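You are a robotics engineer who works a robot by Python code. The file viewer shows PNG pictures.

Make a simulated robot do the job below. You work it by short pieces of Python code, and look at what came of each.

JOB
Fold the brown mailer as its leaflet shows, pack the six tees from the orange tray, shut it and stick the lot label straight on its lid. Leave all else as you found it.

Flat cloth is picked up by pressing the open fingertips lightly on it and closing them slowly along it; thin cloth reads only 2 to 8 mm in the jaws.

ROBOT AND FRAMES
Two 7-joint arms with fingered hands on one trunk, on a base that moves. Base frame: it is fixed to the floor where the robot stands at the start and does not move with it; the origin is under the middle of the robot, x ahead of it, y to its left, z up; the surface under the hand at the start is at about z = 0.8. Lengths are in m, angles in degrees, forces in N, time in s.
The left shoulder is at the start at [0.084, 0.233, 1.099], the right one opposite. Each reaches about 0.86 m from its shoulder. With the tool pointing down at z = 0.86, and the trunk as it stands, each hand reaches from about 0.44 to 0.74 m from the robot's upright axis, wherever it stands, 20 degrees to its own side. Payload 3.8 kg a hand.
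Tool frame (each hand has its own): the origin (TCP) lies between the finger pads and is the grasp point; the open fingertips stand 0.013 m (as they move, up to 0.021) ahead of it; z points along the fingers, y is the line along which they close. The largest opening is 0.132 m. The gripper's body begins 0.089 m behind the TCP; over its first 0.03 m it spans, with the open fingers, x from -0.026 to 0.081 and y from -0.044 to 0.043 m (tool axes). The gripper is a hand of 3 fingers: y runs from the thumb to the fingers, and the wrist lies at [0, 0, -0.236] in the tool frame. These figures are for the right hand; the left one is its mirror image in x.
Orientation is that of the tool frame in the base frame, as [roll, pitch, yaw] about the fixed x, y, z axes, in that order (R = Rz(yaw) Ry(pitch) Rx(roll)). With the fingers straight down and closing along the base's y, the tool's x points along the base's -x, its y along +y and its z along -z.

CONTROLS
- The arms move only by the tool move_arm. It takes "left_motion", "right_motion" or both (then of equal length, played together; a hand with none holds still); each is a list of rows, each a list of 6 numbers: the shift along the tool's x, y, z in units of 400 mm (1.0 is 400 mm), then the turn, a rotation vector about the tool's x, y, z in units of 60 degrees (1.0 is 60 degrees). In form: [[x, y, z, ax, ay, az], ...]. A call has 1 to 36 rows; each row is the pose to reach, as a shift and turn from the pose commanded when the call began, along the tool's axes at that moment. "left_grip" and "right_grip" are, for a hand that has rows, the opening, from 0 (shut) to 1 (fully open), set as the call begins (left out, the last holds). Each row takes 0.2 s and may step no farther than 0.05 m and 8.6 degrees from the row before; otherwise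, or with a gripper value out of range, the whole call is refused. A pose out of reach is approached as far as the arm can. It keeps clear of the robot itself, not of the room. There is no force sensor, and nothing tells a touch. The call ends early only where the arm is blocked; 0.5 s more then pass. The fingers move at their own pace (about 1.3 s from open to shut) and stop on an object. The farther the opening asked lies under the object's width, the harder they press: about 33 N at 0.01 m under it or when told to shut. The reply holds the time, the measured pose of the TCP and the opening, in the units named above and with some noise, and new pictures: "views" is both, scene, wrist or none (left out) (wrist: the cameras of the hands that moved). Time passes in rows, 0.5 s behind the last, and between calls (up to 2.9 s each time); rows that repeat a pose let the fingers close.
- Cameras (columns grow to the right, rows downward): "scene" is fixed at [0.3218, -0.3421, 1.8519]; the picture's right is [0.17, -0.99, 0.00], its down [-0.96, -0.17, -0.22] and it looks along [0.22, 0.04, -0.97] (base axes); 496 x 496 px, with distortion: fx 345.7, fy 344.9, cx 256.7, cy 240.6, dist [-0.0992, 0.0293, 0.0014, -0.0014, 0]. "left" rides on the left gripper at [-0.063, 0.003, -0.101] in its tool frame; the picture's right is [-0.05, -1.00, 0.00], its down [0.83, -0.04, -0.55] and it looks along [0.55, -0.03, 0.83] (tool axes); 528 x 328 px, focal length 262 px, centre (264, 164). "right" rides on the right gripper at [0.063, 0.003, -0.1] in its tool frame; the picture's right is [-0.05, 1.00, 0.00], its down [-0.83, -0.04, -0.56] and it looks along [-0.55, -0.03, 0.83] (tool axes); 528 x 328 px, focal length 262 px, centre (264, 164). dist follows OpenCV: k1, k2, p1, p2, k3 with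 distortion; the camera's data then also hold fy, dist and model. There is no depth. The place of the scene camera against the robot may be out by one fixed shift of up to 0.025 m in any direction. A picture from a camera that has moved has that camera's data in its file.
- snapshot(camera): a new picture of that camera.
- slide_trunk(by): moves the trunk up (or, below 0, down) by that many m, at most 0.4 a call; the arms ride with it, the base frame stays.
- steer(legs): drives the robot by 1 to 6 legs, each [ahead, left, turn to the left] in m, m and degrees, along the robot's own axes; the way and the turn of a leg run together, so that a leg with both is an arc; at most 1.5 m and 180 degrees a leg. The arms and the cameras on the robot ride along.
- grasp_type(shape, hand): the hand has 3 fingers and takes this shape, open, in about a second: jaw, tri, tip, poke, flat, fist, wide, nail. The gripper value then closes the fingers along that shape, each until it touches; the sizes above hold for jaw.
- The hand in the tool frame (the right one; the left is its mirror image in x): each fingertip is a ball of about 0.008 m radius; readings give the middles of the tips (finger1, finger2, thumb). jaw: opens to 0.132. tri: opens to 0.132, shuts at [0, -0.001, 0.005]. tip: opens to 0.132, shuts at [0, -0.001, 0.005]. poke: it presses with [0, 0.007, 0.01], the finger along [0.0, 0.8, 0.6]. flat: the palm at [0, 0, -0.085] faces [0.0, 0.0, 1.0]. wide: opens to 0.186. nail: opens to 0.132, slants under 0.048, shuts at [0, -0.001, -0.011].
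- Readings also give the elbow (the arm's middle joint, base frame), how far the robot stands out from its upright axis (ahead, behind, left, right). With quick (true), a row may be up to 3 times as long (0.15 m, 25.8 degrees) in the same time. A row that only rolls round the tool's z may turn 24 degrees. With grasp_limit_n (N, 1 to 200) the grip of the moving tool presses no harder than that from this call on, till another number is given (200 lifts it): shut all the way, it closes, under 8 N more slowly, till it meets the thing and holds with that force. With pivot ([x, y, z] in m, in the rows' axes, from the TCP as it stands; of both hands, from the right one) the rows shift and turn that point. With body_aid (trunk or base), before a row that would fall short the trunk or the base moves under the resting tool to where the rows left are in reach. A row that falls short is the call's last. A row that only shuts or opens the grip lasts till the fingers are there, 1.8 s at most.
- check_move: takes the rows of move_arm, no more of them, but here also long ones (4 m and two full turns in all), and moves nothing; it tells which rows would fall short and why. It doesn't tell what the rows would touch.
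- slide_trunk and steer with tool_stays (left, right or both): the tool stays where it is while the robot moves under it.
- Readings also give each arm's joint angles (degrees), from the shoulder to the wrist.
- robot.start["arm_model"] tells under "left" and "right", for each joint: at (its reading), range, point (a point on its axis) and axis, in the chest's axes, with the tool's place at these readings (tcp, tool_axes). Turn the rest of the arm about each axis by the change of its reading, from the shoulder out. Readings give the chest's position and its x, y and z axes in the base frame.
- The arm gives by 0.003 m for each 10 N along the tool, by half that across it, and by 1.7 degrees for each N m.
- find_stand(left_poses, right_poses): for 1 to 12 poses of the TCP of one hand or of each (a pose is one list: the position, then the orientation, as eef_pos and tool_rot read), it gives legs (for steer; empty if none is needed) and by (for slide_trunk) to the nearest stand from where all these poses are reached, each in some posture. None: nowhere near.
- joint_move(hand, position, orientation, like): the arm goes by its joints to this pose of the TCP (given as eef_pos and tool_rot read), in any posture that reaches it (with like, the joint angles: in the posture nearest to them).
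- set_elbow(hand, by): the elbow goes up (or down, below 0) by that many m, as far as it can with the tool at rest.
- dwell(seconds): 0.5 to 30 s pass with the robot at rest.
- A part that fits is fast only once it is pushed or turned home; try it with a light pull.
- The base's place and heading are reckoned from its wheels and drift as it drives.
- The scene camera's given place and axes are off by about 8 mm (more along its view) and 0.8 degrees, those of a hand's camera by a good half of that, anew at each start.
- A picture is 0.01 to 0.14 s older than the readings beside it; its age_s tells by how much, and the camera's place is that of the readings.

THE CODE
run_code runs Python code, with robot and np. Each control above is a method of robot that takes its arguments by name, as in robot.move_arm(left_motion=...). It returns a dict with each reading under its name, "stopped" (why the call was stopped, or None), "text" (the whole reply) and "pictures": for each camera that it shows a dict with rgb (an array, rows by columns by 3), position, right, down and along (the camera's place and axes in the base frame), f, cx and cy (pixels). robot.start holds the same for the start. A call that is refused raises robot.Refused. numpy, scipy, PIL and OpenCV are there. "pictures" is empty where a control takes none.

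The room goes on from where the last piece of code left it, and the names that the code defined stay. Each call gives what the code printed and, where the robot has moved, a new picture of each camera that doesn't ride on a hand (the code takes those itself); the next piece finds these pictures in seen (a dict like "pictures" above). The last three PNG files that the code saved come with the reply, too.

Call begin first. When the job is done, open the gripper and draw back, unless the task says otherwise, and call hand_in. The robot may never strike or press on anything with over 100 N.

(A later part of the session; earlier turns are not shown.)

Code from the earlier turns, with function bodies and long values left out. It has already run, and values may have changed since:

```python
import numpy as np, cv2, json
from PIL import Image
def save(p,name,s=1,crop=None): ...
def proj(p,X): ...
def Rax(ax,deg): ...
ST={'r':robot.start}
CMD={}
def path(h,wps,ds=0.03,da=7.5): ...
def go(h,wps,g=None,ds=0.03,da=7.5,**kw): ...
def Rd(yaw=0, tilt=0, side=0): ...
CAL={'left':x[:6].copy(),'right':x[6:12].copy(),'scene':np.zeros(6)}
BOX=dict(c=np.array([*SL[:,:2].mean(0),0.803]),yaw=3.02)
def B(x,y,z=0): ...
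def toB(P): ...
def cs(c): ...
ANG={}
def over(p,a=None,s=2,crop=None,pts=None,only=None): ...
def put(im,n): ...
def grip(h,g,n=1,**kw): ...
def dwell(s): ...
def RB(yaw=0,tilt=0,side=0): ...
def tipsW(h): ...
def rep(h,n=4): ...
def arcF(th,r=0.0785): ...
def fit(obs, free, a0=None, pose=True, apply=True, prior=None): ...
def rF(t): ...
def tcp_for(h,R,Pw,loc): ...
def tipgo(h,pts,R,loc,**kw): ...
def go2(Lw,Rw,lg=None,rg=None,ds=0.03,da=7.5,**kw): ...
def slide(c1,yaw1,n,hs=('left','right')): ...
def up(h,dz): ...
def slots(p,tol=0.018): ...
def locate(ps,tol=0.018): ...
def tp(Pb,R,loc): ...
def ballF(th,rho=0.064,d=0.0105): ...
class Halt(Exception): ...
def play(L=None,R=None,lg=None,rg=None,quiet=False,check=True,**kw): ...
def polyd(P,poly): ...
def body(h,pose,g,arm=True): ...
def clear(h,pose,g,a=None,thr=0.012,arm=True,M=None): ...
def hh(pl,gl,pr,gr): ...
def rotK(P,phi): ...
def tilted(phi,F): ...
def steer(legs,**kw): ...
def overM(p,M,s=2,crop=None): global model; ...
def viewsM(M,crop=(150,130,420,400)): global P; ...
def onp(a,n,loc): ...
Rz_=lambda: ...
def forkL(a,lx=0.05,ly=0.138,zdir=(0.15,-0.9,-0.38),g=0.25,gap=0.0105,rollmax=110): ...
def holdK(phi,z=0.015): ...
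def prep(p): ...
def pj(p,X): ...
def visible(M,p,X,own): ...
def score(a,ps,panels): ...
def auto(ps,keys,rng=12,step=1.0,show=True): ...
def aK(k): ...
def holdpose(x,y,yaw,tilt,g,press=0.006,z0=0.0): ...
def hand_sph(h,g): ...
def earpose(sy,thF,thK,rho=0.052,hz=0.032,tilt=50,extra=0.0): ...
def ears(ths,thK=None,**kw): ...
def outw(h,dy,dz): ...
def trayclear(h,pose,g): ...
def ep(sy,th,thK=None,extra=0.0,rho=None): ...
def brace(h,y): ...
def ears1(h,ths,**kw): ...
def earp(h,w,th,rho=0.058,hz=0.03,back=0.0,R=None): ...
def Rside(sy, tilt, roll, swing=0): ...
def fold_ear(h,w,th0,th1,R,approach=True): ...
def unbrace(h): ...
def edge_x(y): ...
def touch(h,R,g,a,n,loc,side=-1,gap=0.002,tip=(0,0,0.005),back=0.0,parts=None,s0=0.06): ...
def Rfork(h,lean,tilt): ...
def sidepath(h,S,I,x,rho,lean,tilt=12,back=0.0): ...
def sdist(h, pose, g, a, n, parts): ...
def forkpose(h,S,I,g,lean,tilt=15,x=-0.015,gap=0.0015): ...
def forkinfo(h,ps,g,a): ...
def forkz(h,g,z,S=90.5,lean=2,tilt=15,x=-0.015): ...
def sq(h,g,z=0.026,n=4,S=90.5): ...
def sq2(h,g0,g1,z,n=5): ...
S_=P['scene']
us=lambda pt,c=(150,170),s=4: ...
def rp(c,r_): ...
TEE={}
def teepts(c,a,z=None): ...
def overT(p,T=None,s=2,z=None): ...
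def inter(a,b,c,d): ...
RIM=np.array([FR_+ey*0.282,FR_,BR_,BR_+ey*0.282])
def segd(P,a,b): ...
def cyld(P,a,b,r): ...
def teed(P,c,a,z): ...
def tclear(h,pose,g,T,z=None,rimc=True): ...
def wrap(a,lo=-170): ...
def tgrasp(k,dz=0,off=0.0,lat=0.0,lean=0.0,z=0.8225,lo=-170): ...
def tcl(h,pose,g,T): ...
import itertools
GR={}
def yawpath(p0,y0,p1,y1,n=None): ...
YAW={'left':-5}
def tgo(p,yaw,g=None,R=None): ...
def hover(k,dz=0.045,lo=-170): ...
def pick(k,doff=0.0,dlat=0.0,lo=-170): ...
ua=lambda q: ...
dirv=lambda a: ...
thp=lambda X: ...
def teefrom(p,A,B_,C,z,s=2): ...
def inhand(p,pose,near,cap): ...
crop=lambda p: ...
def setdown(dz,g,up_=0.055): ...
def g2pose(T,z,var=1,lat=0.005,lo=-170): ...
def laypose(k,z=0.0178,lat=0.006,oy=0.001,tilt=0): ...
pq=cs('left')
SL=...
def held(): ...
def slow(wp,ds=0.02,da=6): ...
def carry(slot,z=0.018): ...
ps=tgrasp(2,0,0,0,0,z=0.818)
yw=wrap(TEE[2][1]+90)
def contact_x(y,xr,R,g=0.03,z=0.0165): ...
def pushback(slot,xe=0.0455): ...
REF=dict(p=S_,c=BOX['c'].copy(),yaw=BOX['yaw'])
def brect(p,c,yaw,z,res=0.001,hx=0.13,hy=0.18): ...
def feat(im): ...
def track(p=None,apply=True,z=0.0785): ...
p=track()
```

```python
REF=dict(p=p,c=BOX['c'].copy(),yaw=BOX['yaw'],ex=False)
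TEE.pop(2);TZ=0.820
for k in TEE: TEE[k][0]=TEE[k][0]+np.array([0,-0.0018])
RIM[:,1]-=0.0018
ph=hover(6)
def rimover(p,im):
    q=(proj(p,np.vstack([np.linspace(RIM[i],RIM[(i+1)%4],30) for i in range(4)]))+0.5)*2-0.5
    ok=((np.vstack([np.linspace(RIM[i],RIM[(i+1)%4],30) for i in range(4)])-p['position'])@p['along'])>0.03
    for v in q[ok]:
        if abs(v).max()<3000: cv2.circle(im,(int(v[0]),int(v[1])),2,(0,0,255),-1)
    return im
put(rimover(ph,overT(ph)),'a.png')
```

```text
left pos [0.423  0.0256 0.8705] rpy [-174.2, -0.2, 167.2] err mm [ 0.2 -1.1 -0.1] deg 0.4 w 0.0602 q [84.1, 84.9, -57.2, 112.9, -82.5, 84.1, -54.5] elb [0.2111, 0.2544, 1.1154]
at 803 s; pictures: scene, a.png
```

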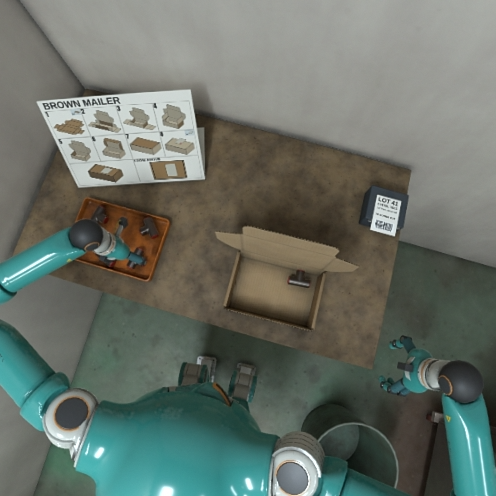

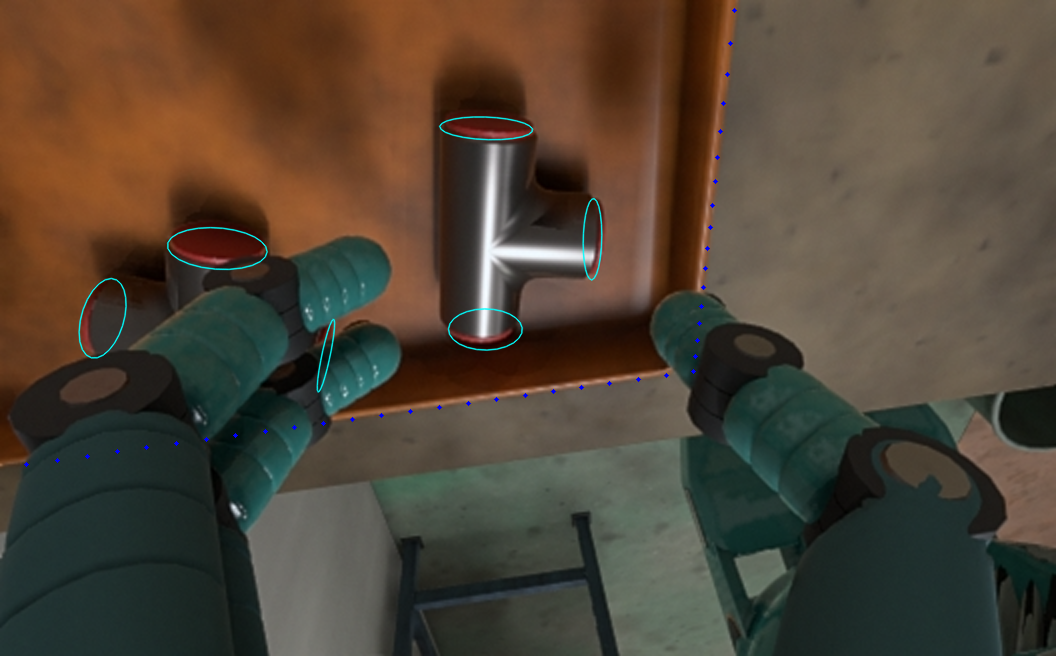

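```python
def pick(k,doff=0.0,dlat=0.0,lo=-170,drag=0.006):
    off,lat,lean=GR[k]
    go('left',[tgrasp(k,0,off+doff,lat+dlat,lean,lo=lo)],ds=0.008)
    if lean or abs(off)>0.002:
        go('left',[tgrasp(k,0,off+doff+np.sign(off)*drag,lat+dlat,0,lo=lo)],ds=0.003,da=2,quiet=True)
    grip('left',0.0,5,grasp_limit_n=25);held()
    slow([(CMD['left'][0]+[0,0,0.012],CMD['left'][1])],ds=0.006)
    i0=cs('left');dwell(2);held();i1=cs('left')
    put(np.hstack([crop(i0),crop(i1)]),'c.png')
    slow([(np.r_[CMD['left'][0][:2],0.872],CMD['left'][1])],ds=0.012)
    TEE.pop(k)
def pushback(slot,xe=0.040):
    x,y,yw=SL[slot];xr=x-0.0105;R=RB(yw);R2=RB(yw,0,-10)
    x0=contact_x(y,xr,R)-0.007;x1=contact_x(y,xe,R2,z=0.0175)
    grip('left',0.03,4)
    go('left',[(B(x0,y,0.056),R),(B(x0,y,0.0165),R)],ds=0.012,quiet=True)
    go('left',[(B(x0+0.012,y,0.0165),R),(B(x1,y,0.0175),R2)],ds=0.006)
    go('left',[(B(x1-0.01,y,0.022),R2),(B(-0.005,y,0.06),R)],quiet=True)
    go('left',[(B(-0.005,y,0.125),R)],g=0.5,quiet=True)
def leave():
    put(over(cs('left'),ANG,2),'b.png')
    go('left',[(B(-0.005,0.19,0.125),RB(90)),(np.array([0.44,-0.02,0.93]),Rd(60))],quiet=True);YAW['left']=60
    return track()
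SL.update(bM=(0.013,0.001,90),bL=(0.013,0.070,90))
pick(6);carry('bM');pushback('bM');p=leave()
ph=hover(1);put(rimover(ph,overT(ph)),'a.png')
```

```text
left pos [0.421  0.0272 0.8265] rpy [-174.2, -0.2, 167.2] err mm [-1.8  0.5  0.9] deg 0.4 w 0.0602 q [79.6, 83.1, -59.1, 112.7, -87.1, 79.4, -54.6] elb [0.211, 0.2553, 1.1024]
left g 0.0 w 0.0429 [[-0.0118, 0.0219, 0.0044], [0.0115, 0.0228, 0.0056], [0.0005, -0.0375, 0.0039]]
left pos [ 0.4203 -0.3992  0.822 ] rpy [-179.8, 0.0, -93.5] err mm [-0.6 -0.4  1. ] deg 0.2 w 0.0426 q [108.6, 12.9, -73.3, 74.2, -97.7, 89.2, 80.0] elb [0.3548, -0.1054, 1.0672]
left g 0.41 w 0.0538 [[-0.0114, 0.0337, 0.0049], [0.0122, 0.0338, 0.0042], [0.0005, -0.0375, 0.0039]]
left g 0.03 w 0.0048 [[-0.0119, 0.0101, 0.0052], [0.0125, 0.009, 0.0052], [-0.0004, -0.0117, 0.0041]]
left pos [ 0.4193 -0.3978  0.821 ] rpy [-170.0, 0.4, -93.4] err mm [-0.1  0.9  0.5] deg 0.4 w 0.0031 q [109.7, 14.5, -76.9, 83.7, -105.6, 87.1, 89.0] elb [0.3601, -0.0969, 1.0745]
box [ 0.4089 -0.3989  0.803 ] -3.62 corr 0.983
left pos [0.5292 0.1755 0.8727] rpy [174.0, -0.1, 164.8] err mm [-1.2  0.1  2.1] deg 0.2 w 0.0611 q [87.0, 79.3, -58.2, 81.2, -94.5, 91.0, -82.8] elb [0.2378, 0.2372, 1.1047]
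at 842 s; pictures: scene, c.png, b.png, a.png
```

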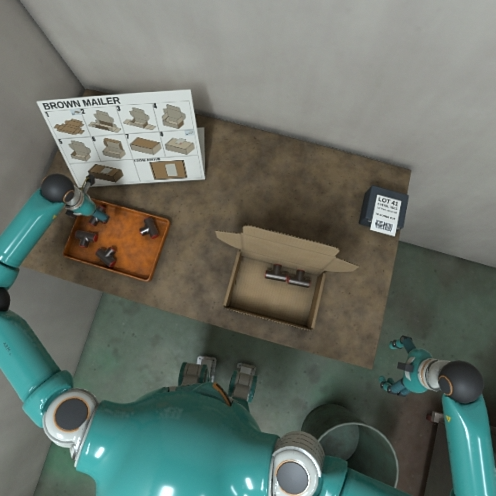

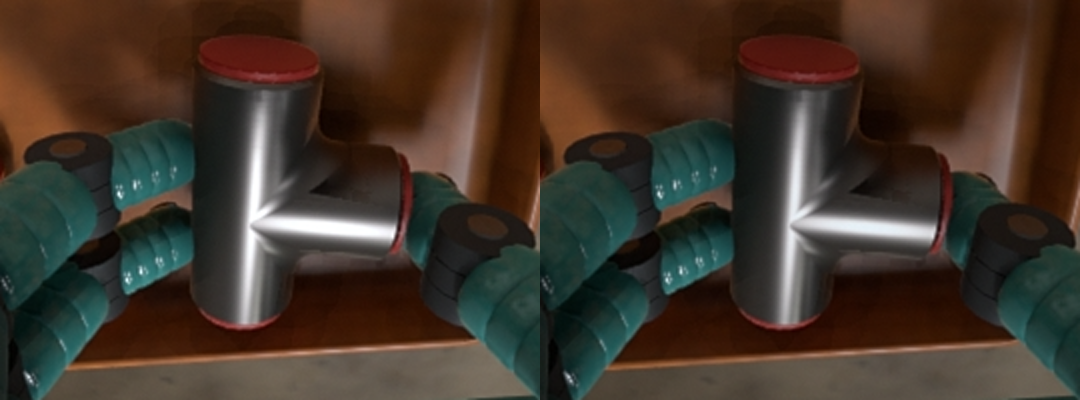

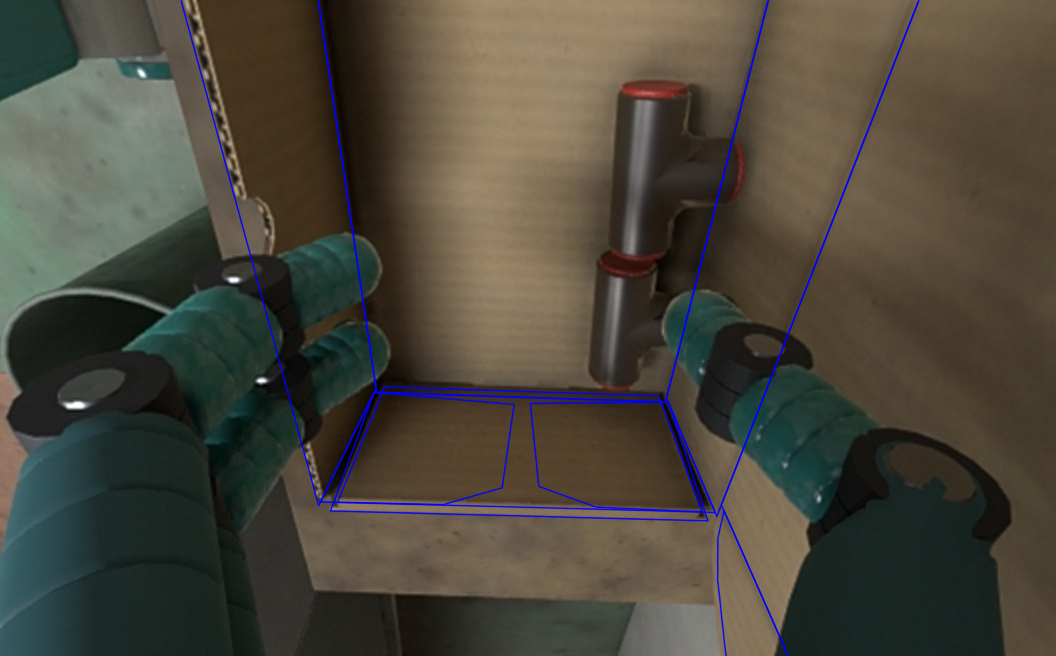

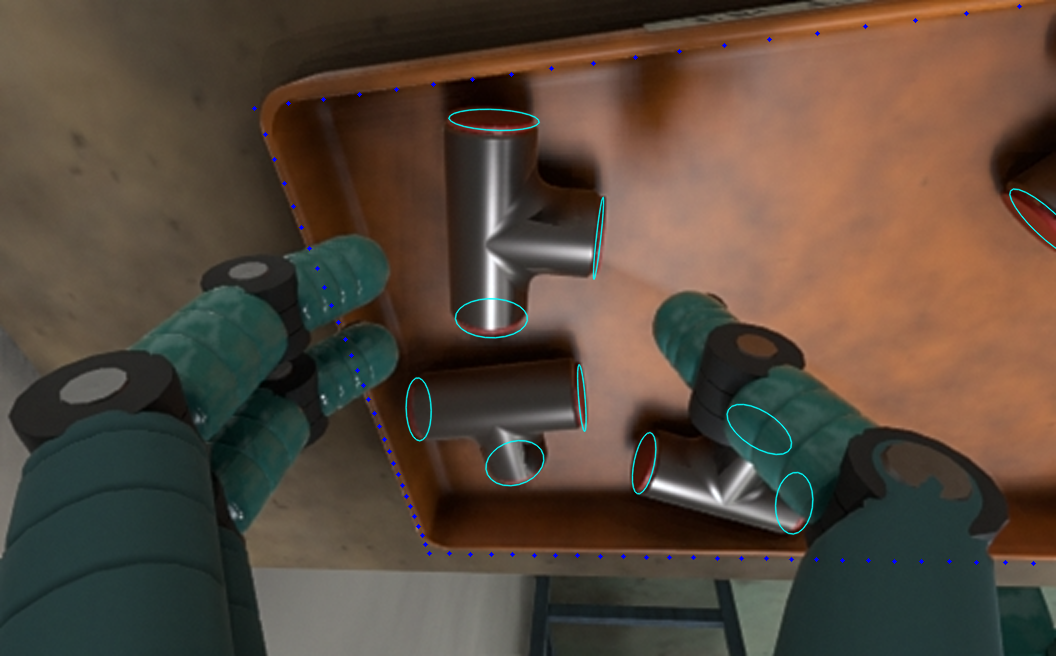

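```python
def pick(k,doff=0.0,dlat=0.0,lo=-170,drag=0.012):
    off,lat,lean=GR[k]
    go('left',[tgrasp(k,0,off+doff,lat+dlat,lean,lo=lo)],ds=0.008)
    if lean or abs(off)>0.002:
        s_=np.sign(off)
        go('left',[tgrasp(k,0,off+doff+s_*drag,lat+dlat,0,lo=lo)],ds=0.003,da=2,quiet=True)
        go('left',[tgrasp(k,0,off+doff+s_*(drag-0.0075),lat+dlat,0,lo=lo)],ds=0.004,quiet=True)
    grip('left',0.0,5,grasp_limit_n=25);held()
    slow([(CMD['left'][0]+[0,0,0.012],CMD['left'][1])],ds=0.006)
    i0=cs('left');dwell(2);held();i1=cs('left')
    put(np.hstack([crop(i0),crop(i1)]),'c.png')
    slow([(np.r_[CMD['left'][0][:2],0.872],CMD['left'][1])],ds=0.012)
    TEE.pop(k)
def carry(slot,z=0.018,dy=0.0):
    x,y,yw=SL[slot];y+=dy;yw=yw+BOX['yaw']
    f=np.array(ST['r']['left_fingertips']);oy=(f[:2,1].mean()+f[2,1])/2+0.0005;print('in-hand offset',round(oy,4))
    st=np.array([0.44,-0.13,0.875]);p0=CMD['left'][0]
    slow(yawpath(p0,YAW['left'],np.r_[st[:2],max(p0[2],st[2])],yw,n=max(2,int(abs(yw-YAW['left'])/50)+1)));YAW['left']=yw
    wp=[(B(oy,0.19,0.122),Rd(yw)),(B(oy,y,0.122),Rd(yw)),(B(x+oy,y,0.05),Rd(yw))]
    slow(wp)
    put(over(cs('left'),ANG,2),'b.png')
    go('left',[(B(x+oy,y,z),Rd(yw))],ds=0.008);held()
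    play(L=[(B(x+oy*t,y,z),Rd(yw)) for t in (1,0.5,0,0,0)],lg=0.41,quiet=True);print(ST['r']['left_width'],ST['r']['left_fingertips'])
    go('left',[(B(x,y,0.058),Rd(yw))],ds=0.012,quiet=True)
pick(1);carry('bL');pushback('bL');p=leave()
ph=hover(4);put(rimover(ph,overT(ph)),'a.png')
```

```text
left pos [0.5298 0.1758 0.8257] rpy [174.0, -0.1, 164.8] err mm [-0.6  0.4  0.1] deg 0.2 w 0.0611 q [82.8, 77.5, -59.3, 80.6, -96.4, 85.9, -82.5] elb [0.237, 0.2345, 1.0874]
left g 0.0 w 0.0434 [[-0.0126, 0.0296, 0.0053], [0.012, 0.0302, 0.0054], [-0.0004, -0.0302, 0.0039]]
in-hand offset 0.0004
left pos [ 0.426  -0.3286  0.8214] rpy [180.0, 0.1, -93.8] err mm [-0.6  1.3  0.4] deg 0.2 w 0.0431 q [104.3, 24.4, -72.3, 87.1, -98.1, 90.3, 80.2] elb [0.3668, -0.0376, 1.0601]
0.0543 [[-0.0119, 0.0344, 0.0049], [0.0118, 0.0341, 0.0056], [-0.0008, -0.0356, 0.0036]]
left g 0.03 w 0.0045 [[-0.0127, 0.0107, 0.0053], [0.0123, 0.0088, 0.0064], [0.0005, -0.0102, 0.0042]]
left pos [ 0.424  -0.33    0.8198] rpy [-170.1, -0.1, -93.9] err mm [-0.8 -0.2 -0.7] deg 0.3 w 0.0047 q [104.7, 25.9, -75.1, 96.5, -107.4, 88.3, 88.7] elb [0.3673, -0.0291, 1.0619]
box [ 0.4092 -0.3988  0.803 ] -3.73 corr 0.982
left pos [0.4528 0.2072 0.868 ] rpy [179.9, 0.2, 88.1] err mm [-0.2  1.1  0.5] deg 0.2 w 0.0599 q [72.6, 93.4, -51.4, 92.7, -83.9, 84.2, -162.9] elb [0.161, 0.2766, 1.1319]
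at 884 s; pictures: scene, c.png, b.png, a.png
```

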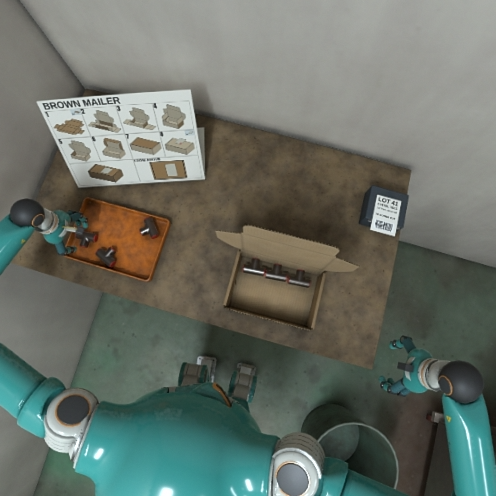

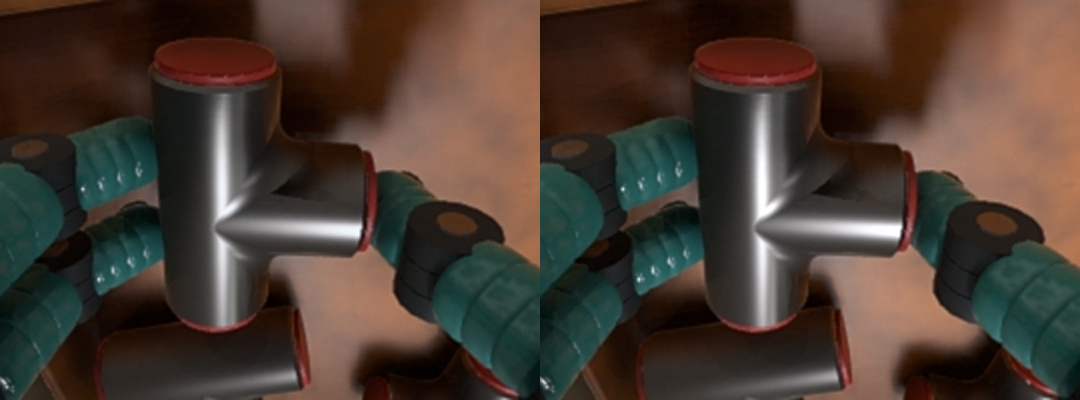

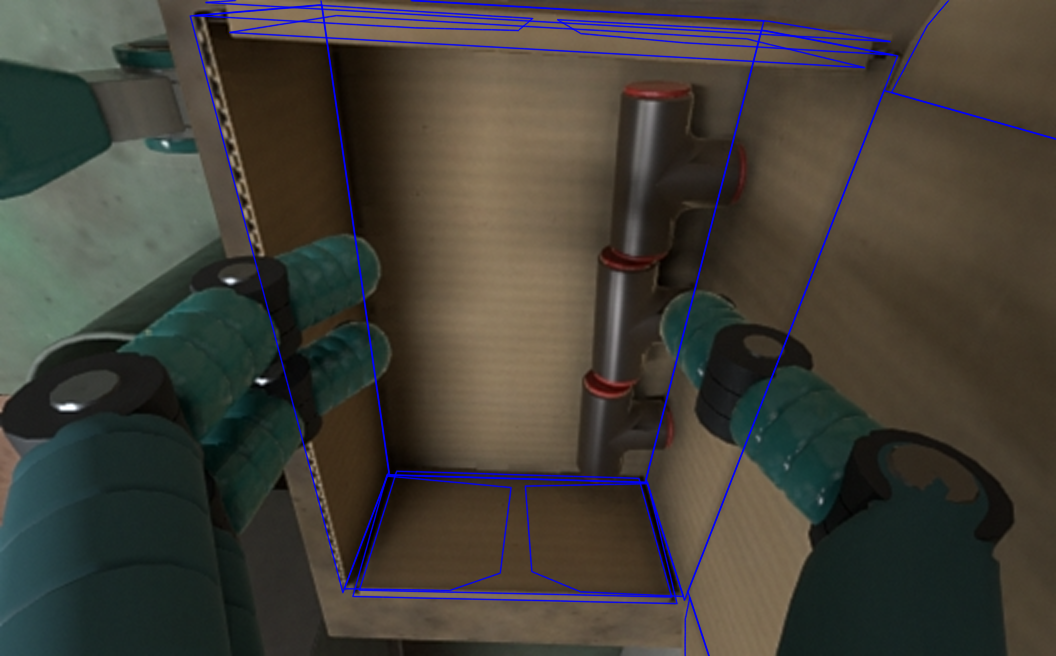

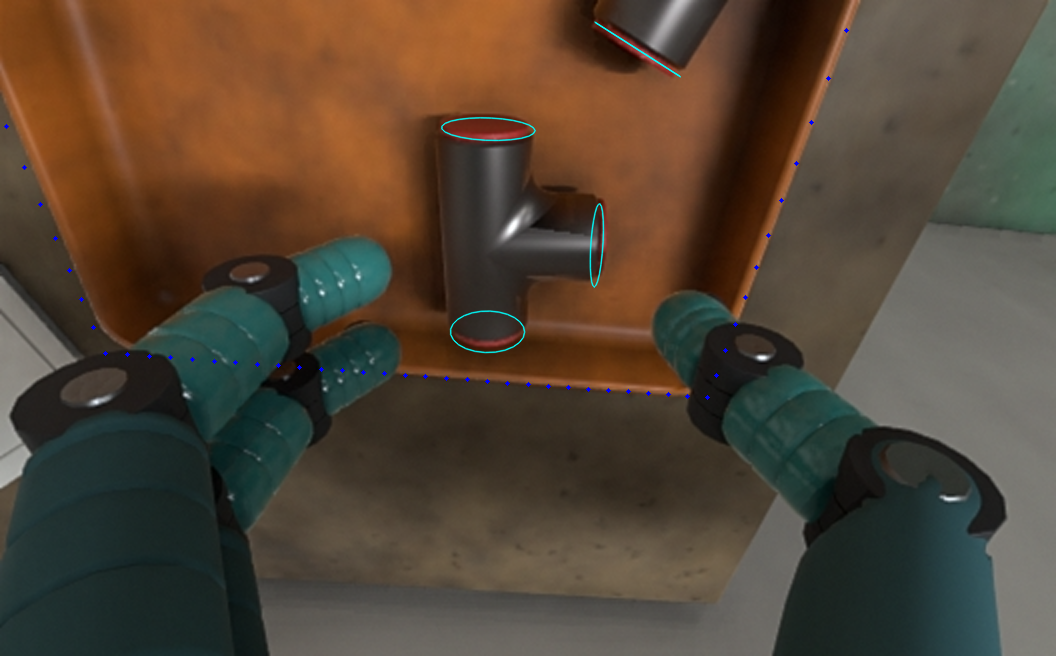

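```python
SL.update(fR=(-0.013,-0.068,90),fM=(-0.013,0.0,90),fL=(-0.013,0.068,90))
pick(4);carry('fR')
go('left',[(B(-0.005,-0.068,0.125),RB(90))],g=0.5,quiet=True);p=leave()
GR[5]=(0,0,0);ph=hover(5,0.06);put(rimover(ph,overT(ph)),'a.png')
```

```text
left pos [0.4533 0.2084 0.8229] rpy [179.9, 0.2, 88.0] err mm [0.3 2.3 0.4] deg 0.2 w 0.0599 q [68.7, 91.0, -52.9, 92.1, -86.4, 79.0, -162.7] elb [0.1689, 0.2784, 1.113]
left g 0.0 w 0.0435 [[-0.0123, 0.0306, 0.0044], [0.012, 0.0304, 0.0045], [0.0005, -0.0284, 0.0039]]
in-hand offset 0.0015
left pos [ 0.3921 -0.4664  0.8211] rpy [179.8, 0.0, -93.8] err mm [-1.2 -0.4  0.1] deg 0.2 w 0.0435 q [112.8, 0.7, -74.3, 61.5, -96.2, 88.0, 80.0] elb [0.3336, -0.1769, 1.0715]
0.0529 [[-0.0113, 0.0339, 0.005], [0.0116, 0.0335, 0.0051], [0.0001, -0.0351, 0.0041]]
box [ 0.4094 -0.3989  0.803 ] -3.69 corr 0.983
left pos [0.4179 0.1192 0.8824] rpy [-180.0, 0.5, -117.1] err mm [-1.1 -0.5 -0.1] deg 0.5 w 0.0603 q [78.8, 94.8, -53.8, 110.8, -83.4, 85.2, 10.2] elb [0.1638, 0.2733, 1.1404]
at 916 s; pictures: scene, c.png, b.png, a.png
```

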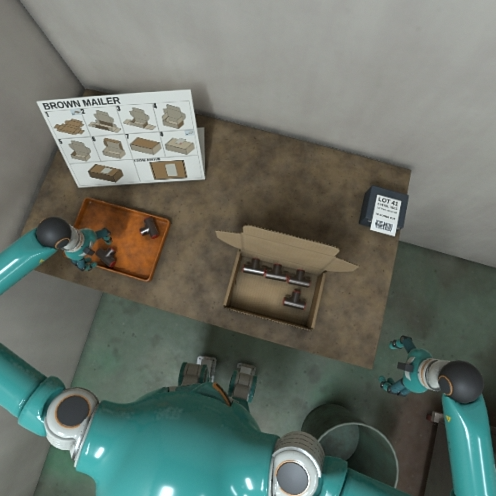

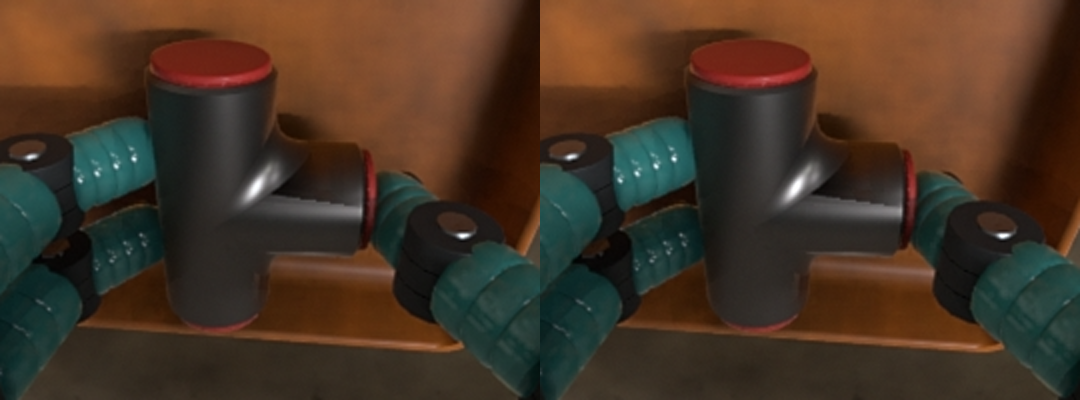

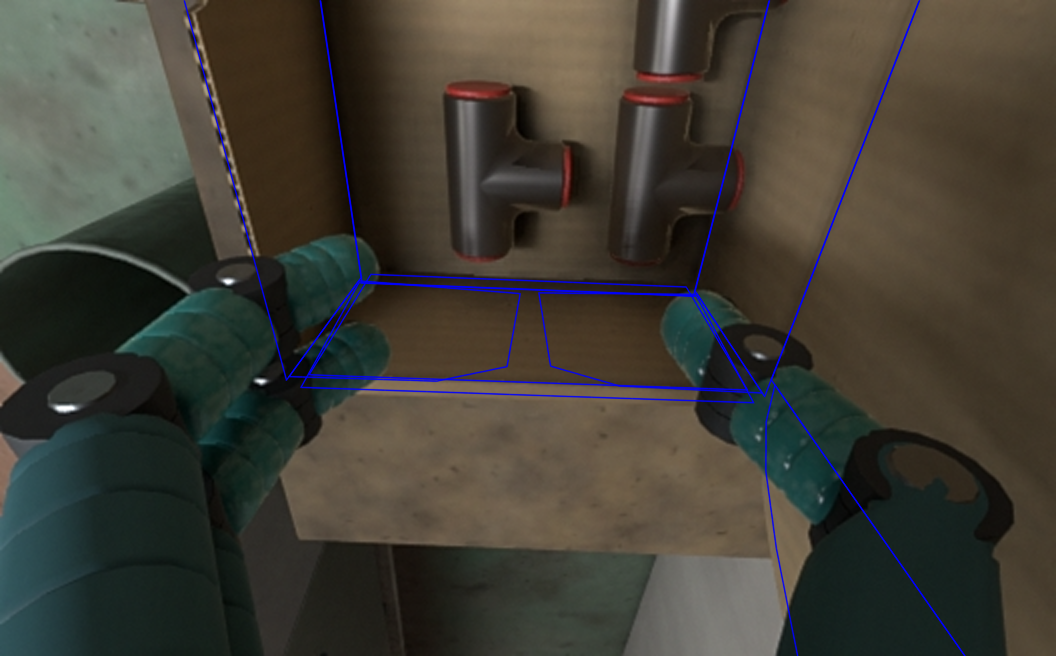

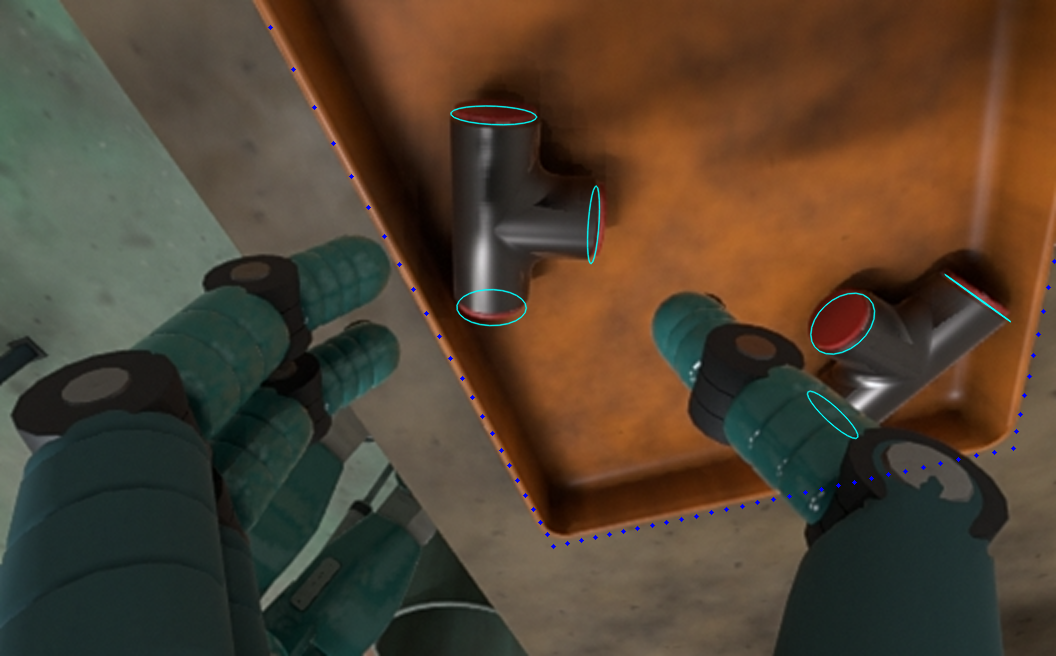

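```python
def bpinch(k,sgn,dyaw,rho=0.024,z=0.8225,dz=0,lo=-130):
    # thumb on one side of the branch, the inner finger on the other
    c,a=TEE[k];yw=wrap(a+(0 if sgn>0 else 180)+sgn*dyaw,lo);R=Rd(yw)
    inner=np.array([0.012*sgn,0.0205,0]);th=np.array([0,-0.0205,0]);mid=R@(inner+th)/2
    return (np.r_[c,z+dz]+dirv(a)*rho-mid,R),yw
for k in (5,3):
    for sgn in (1,-1):
        for dyaw in (-16,0,16):
            ps,yw=bpinch(k,sgn,dyaw);f=np.array([[0.012*sgn,0.0205,0],[-0.012*sgn,0.0205,0],[0,-0.0205,0]])@ps[1].T+ps[0]-np.r_[TEE[k][0],0]
            print(k,sgn,dyaw,round(yw),'along branch',np.round(f@dirv(TEE[k][1]),4),tclear('left',ps,0.28,TEE))
```

```text
5 1 -16 -43 along branch [0.0239 0.047  0.0241] {5: (2, 't3'), 'rim': (20, 't2')}
5 1 0 -27 along branch [0.018 0.042 0.03 ] {5: (-2, 'f3'), 'rim': (30, 't2')}
5 1 16 -11 along branch [0.0126 0.0357 0.0354] {5: (-10, 'f3'), 'rim': (32, 'f3')}
5 -1 -16 169 along branch [0.0239 0.047  0.0241] {5: (2, 't3'), 'rim': (27, 'f2')}
5 -1 0 153 along branch [0.018 0.042 0.03 ] {5: (-2, 'f3'), 'rim': (16, 'f2')}
5 -1 16 137 along branch [0.0126 0.0357 0.0354] {5: (-10, 'f3'), 'rim': (7, 'f2')}
3 1 -16 108 along branch [0.0239 0.047  0.0241] {3: (2, 't3'), 'rim': (7, 't2')}
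3 1 0 124 along branch [0.018 0.042 0.03 ] {3: (-2, 'f3'), 'rim': (14, 't2')}
3 1 16 140 along branch [0.0126 0.0357 0.0354] {3: (-10, 'f3'), 'rim': (14, 'f2')}
3 -1 -16 -40 along branch [0.0239 0.047  0.0241] {3: (2, 't3'), 'rim': (8, 'f2')}
3 -1 0 -56 along branch [0.018 0.042 0.03 ] {3: (-2, 'f3'), 'rim': (1, 'f2')}
3 -1 16 -72 along branch [0.0126 0.0357 0.0354] {3: (-10, 'f3'), 'rim': (-4, 'f2')}
at 916 s; pictures: none, as the robot has not moved
```

```python
def bdrag(k,sgn,cnew,anew,lo=-130):
    ps,yw=bpinch(k,sgn,-16,0.025,lo=lo)
    tgo(ps[0]+[0,0,0.05],yw,0.30)
    go('left',[ps],ds=0.01)
    grip('left',0.08,4,grasp_limit_n=15)
    c,a=TEE[k];wp=[]
    for t in (0.3,0.65,1):
        TEE[k]=[c+(np.array(cnew)-c)*t,a+(anew-a)*max(0,(t-0.3)/0.7)];q,yw=bpinch(k,sgn,-16,0.025,dz=0.001,lo=lo);wp.append(q)
    go('left',wp,ds=0.008,da=4);YAW['left']=yw
    save(cs('left'),'b.png',2)
    grip('left',0.30,4)
    go('left',[(CMD['left'][0]+[0,0,0.05],CMD['left'][1])],ds=0.015,quiet=True)
bdrag(5,1,(0.465,0.135),TEE[5][1])
ph=hover(5,0.05);put(rimover(ph,overT(ph)),'a.png')
```

```text
left pos [0.4368 0.1095 0.8236] rpy [179.7, 0.0, 136.8] err mm [0.5 0.5 1.1] deg 0.3 w 0.0389 q [75.9, 88.4, -57.2, 107.3, -89.6, 80.5, -94.8] elb [0.1873, 0.2698, 1.1099]
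left g 0.08 w 0.0189 [[-0.0115, 0.007, 0.0015], [0.0128, 0.021, 0.0049], [0.0002, -0.0149, 0.0033]]
left pos [0.4909 0.1194 0.8239] rpy [179.7, 0.0, 136.8] err mm [-0.7 -0.1  0.4] deg 0.3 w 0.0184 q [79.9, 80.6, -57.4, 93.0, -91.0, 84.4, -101.8] elb [0.2215, 0.2452, 1.0898]
left g 0.3 w 0.039 [[-0.012, 0.0278, 0.0046], [0.0125, 0.0283, 0.0047], [0.0001, -0.0292, 0.005]]
left pos [0.4749 0.1303 0.8738] rpy [179.9, 0.0, -117.1] err mm [0.6 0.1 1.3] deg 0.1 w 0.0602 q [82.3, 85.6, -56.3, 96.2, -86.8, 87.9, 3.9] elb [0.2046, 0.2544, 1.1194]
at 932 s; pictures: scene, b.png, a.png
```

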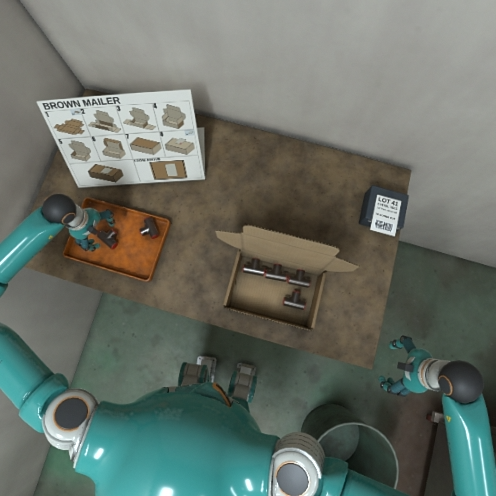

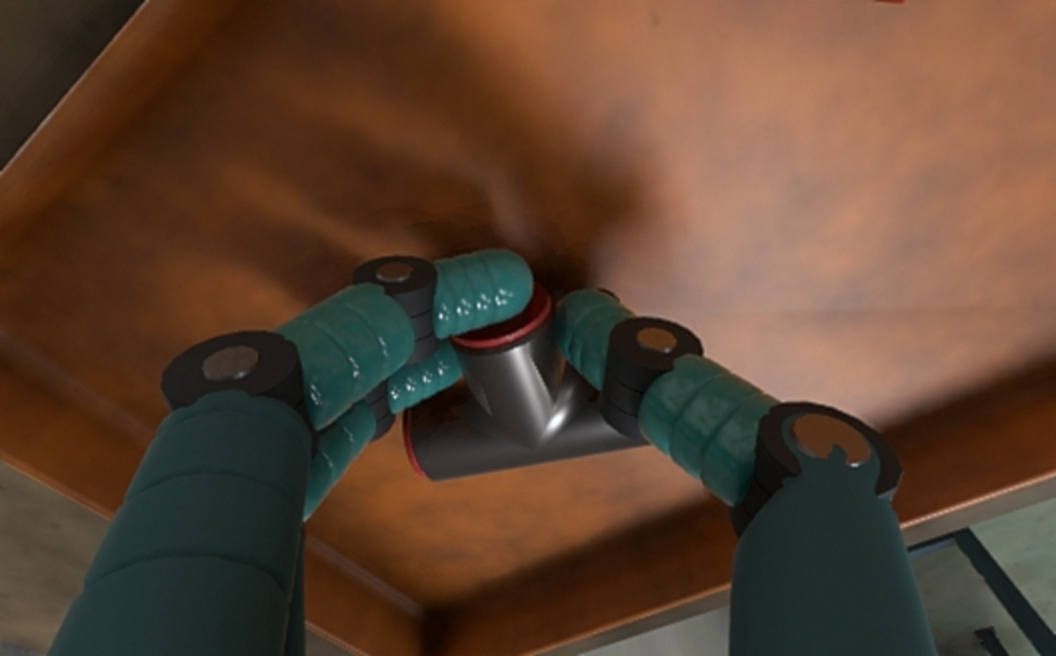

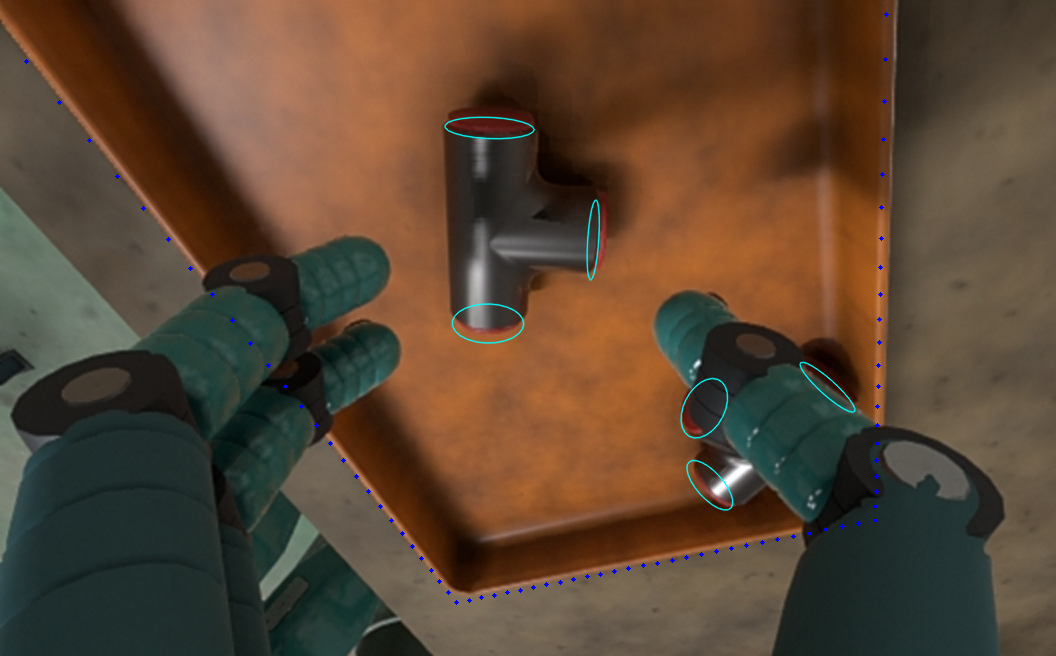

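```python
TEE[5]=teefrom(ph,(489,120),(487,318),(598,232),0.820)
pick(5);carry('fM')
go('left',[(B(-0.005,0.0,0.125),RB(90))],g=0.5,quiet=True);p=leave()
bi=Image.open('b.png').copy()
bdrag(3,1,(0.485,0.075),TEE[3][1]-35,lo=-100)
bi.save('c.png')
GR[3]=(0,0,0);ph=hover(3,0.05,lo=-100);put(rimover(ph,overT(ph)),'a.png')
```

```text
tee [0.4656 0.1366] -27.3 len 0.0658 br 0.0347
left pos [0.4741 0.1312 0.823 ] rpy [179.9, 0.1, -117.1] err mm [-0.9 -0.6  0.5] deg 0.3 w 0.0602 q [77.7, 83.4, -58.0, 95.3, -90.1, 82.3, 3.7] elb [0.2092, 0.2566, 1.1012]
left g 0.0 w 0.0423 [[-0.011, 0.03, 0.0052], [0.012, 0.0303, 0.0049], [0.0001, -0.0288, 0.0042]]
in-hand offset 0.0012
left pos [ 0.3971 -0.3989  0.822 ] rpy [-179.8, -0.2, -93.8] err mm [-0.5 -0.8  1. ] deg 0.3 w 0.0428 q [107.5, 13.4, -72.6, 79.7, -98.8, 90.4, 84.3] elb [0.3587, -0.1012, 1.0601]
0.0535 [[-0.0118, 0.0347, 0.0053], [0.0112, 0.0353, 0.0052], [0.0003, -0.0352, 0.0041]]
box [ 0.4093 -0.3988  0.803 ] -3.68 corr 0.982
left pos [0.5115 0.0343 0.8219] rpy [179.8, 0.0, -71.6] err mm [-0.2 -0.1 -0.6] deg 0.2 w 0.0394 q [88.4, 70.9, -63.8, 92.6, -92.4, 85.6, 60.0] elb [0.2686, 0.2089, 1.0847]
left g 0.08 w 0.0196 [[-0.0123, 0.0068, 0.0009], [0.0114, 0.0203, 0.0054], [-0.0001, -0.0158, 0.0037]]
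left pos [0.4862 0.1063 0.8241] rpy [-179.9, 0.0, -106.3] err mm [-0.7  0.5  0.6] deg 0.3 w 0.0161 q [82.9, 80.6, -62.8, 94.6, -89.8, 82.0, 17.3] elb [0.2278, 0.2455, 1.1041]
left g 0.3 w 0.0392 [[-0.0116, 0.0289, 0.0053], [0.0117, 0.0279, 0.006], [-0.0001, -0.0294, 0.0041]]
left pos [0.4836 0.0846 0.8744] rpy [-179.7, 0.0, -0.4] err mm [-1.5 -0.9  1.9] deg 0.3 w 0.0599 q [90.6, 81.8, -64.3, 97.6, -86.3, 87.0, 126.7] elb [0.2286, 0.244, 1.1239]
at 972 s; pictures: scene, b.png, c.png, a.png
```

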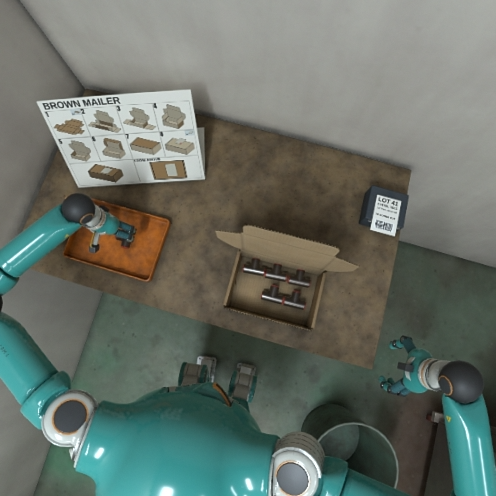

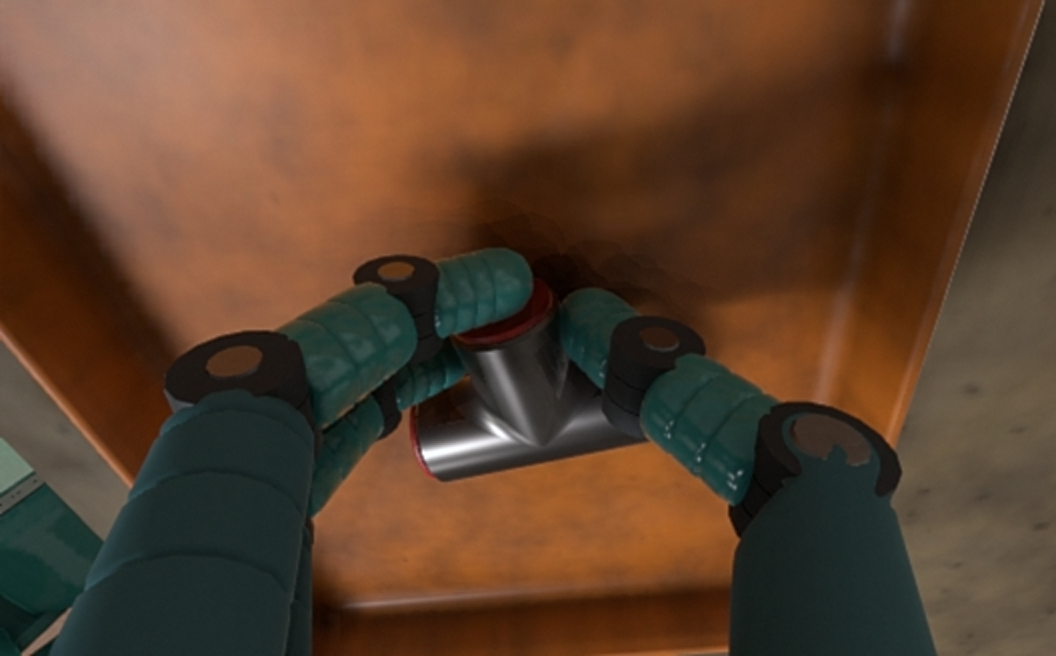

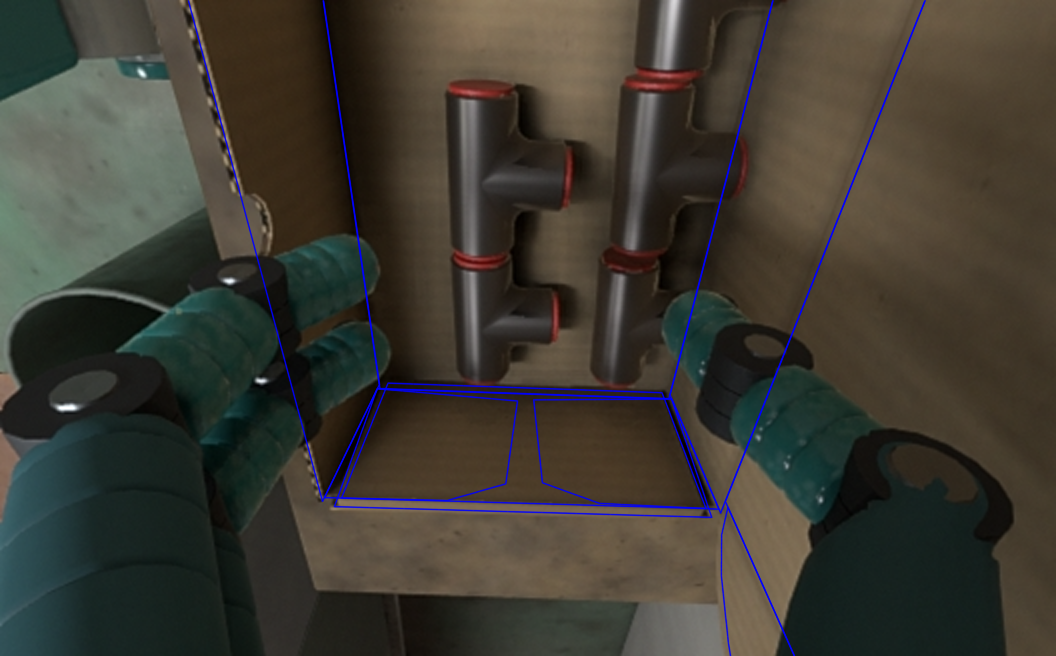

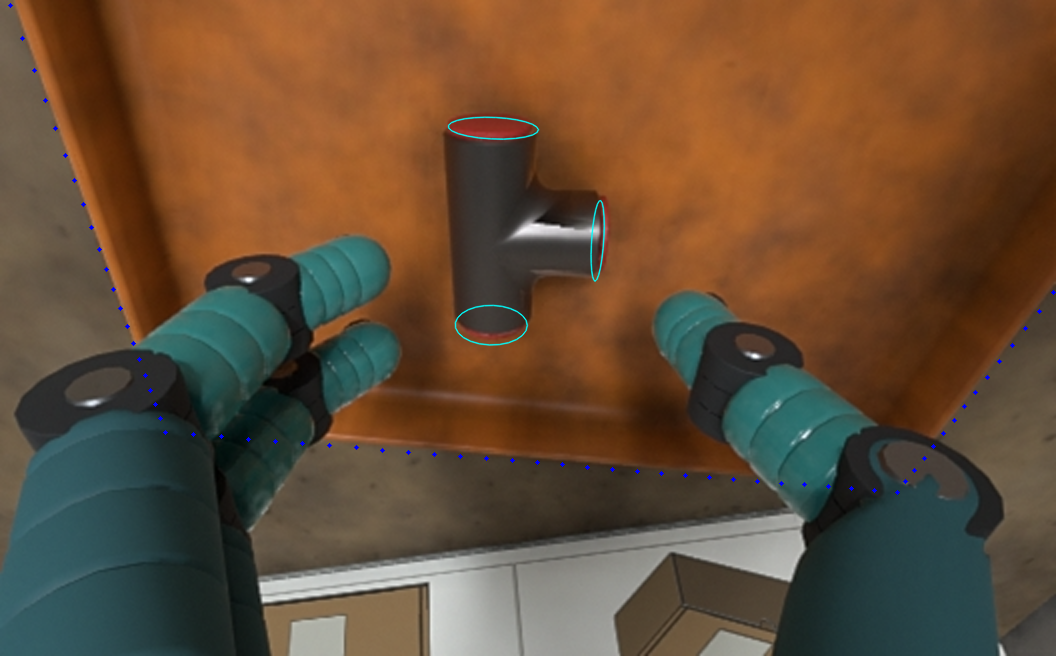

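```python
pick(3,lo=-100);carry('fL',dy=0.0005)
go('left',[(B(-0.005,0.068,0.125),RB(90))],g=0.5,quiet=True);p=leave()
put(over(p,ANG,4,(150,170,420,390)),'c.png');save(p,'a.png',2)
```

```text
left pos [0.4855 0.085  0.8234] rpy [-179.7, 0.1, -0.5] err mm [ 0.4 -0.5  0.9] deg 0.3 w 0.0599 q [85.9, 79.8, -65.8, 96.8, -89.7, 81.7, 126.8] elb [0.2316, 0.2391, 1.1021]
left g 0.0 w 0.0424 [[-0.0119, 0.0303, 0.0049], [0.0123, 0.0292, 0.0045], [0.0, -0.03, 0.0039]]
Traceback (most recent call last):
  File "code147", line 1, in <module>
    pick(3,lo=-100);carry('fL',dy=0.0005)
    ~~~~^^^^^^^^^^^
  File "code142", line 12, in pick
    slow([(np.r_[CMD['left'][0][:2],0.872],CMD['left'][1])],ds=0.012)
    ~~~~^^^^^^^^^^^^^^^^^^^^^^^^^^^^^^^^^^^^^^^^^^^^^^^^^^^^^^^^^^^^^
  File "code137", line 10, in slow
    go('left',[q],ds=ds,da=da,quiet=True);held()
                                          ~~~~^^
  File "code137", line 7, in held
    if not 0.038<w<0.05: raise Halt('tee lost? w=%.4f'%w)
                         ^^^^^^^^^^^^^^^^^^^^^^^^^^^^^^^^
Halt: tee lost? w=0.0202
at 980 s; pictures: scene, c.png
```

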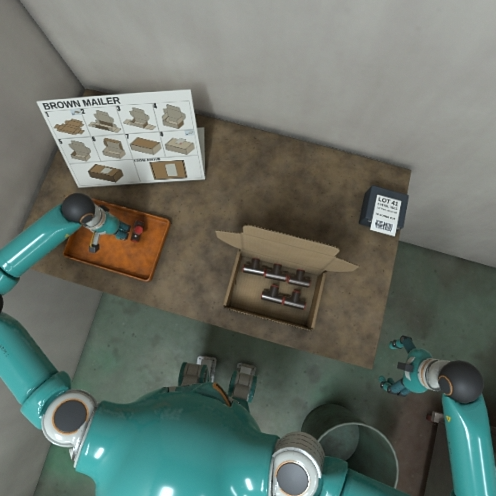

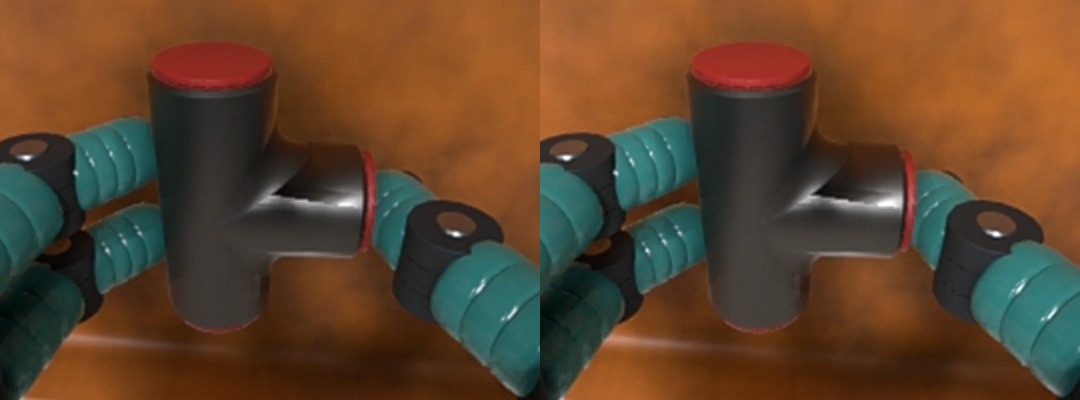

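```python
print(ST['r']['left_fingertips'])
go('left',[(CMD['left'][0]+[0,0,0.03],CMD['left'][1])],g=0.8)
pa=cs('left');save(pa,'a.png',2)
tgo((0.50,0.06,0.90),20)
pb=cs('left');put(rimover(pb,overT(pb,{0:[np.array([0,0]),0]})),'b.png')
```

```text
[[-0.0121, 0.0072, -0.0005], [0.0118, 0.0056, -0.0005], [0.0, -0.002, -0.0061]]
left pos [0.4844 0.0847 0.9021] rpy [-179.7, 0.0, -0.5] err mm [-0.7 -0.8  0.1] deg 0.3 w 0.0668 q [92.3, 82.4, -61.8, 97.4, -84.8, 90.9, 126.6] elb [0.2282, 0.2418, 1.1306]
at 986 s; pictures: scene, a.png, b.png
```

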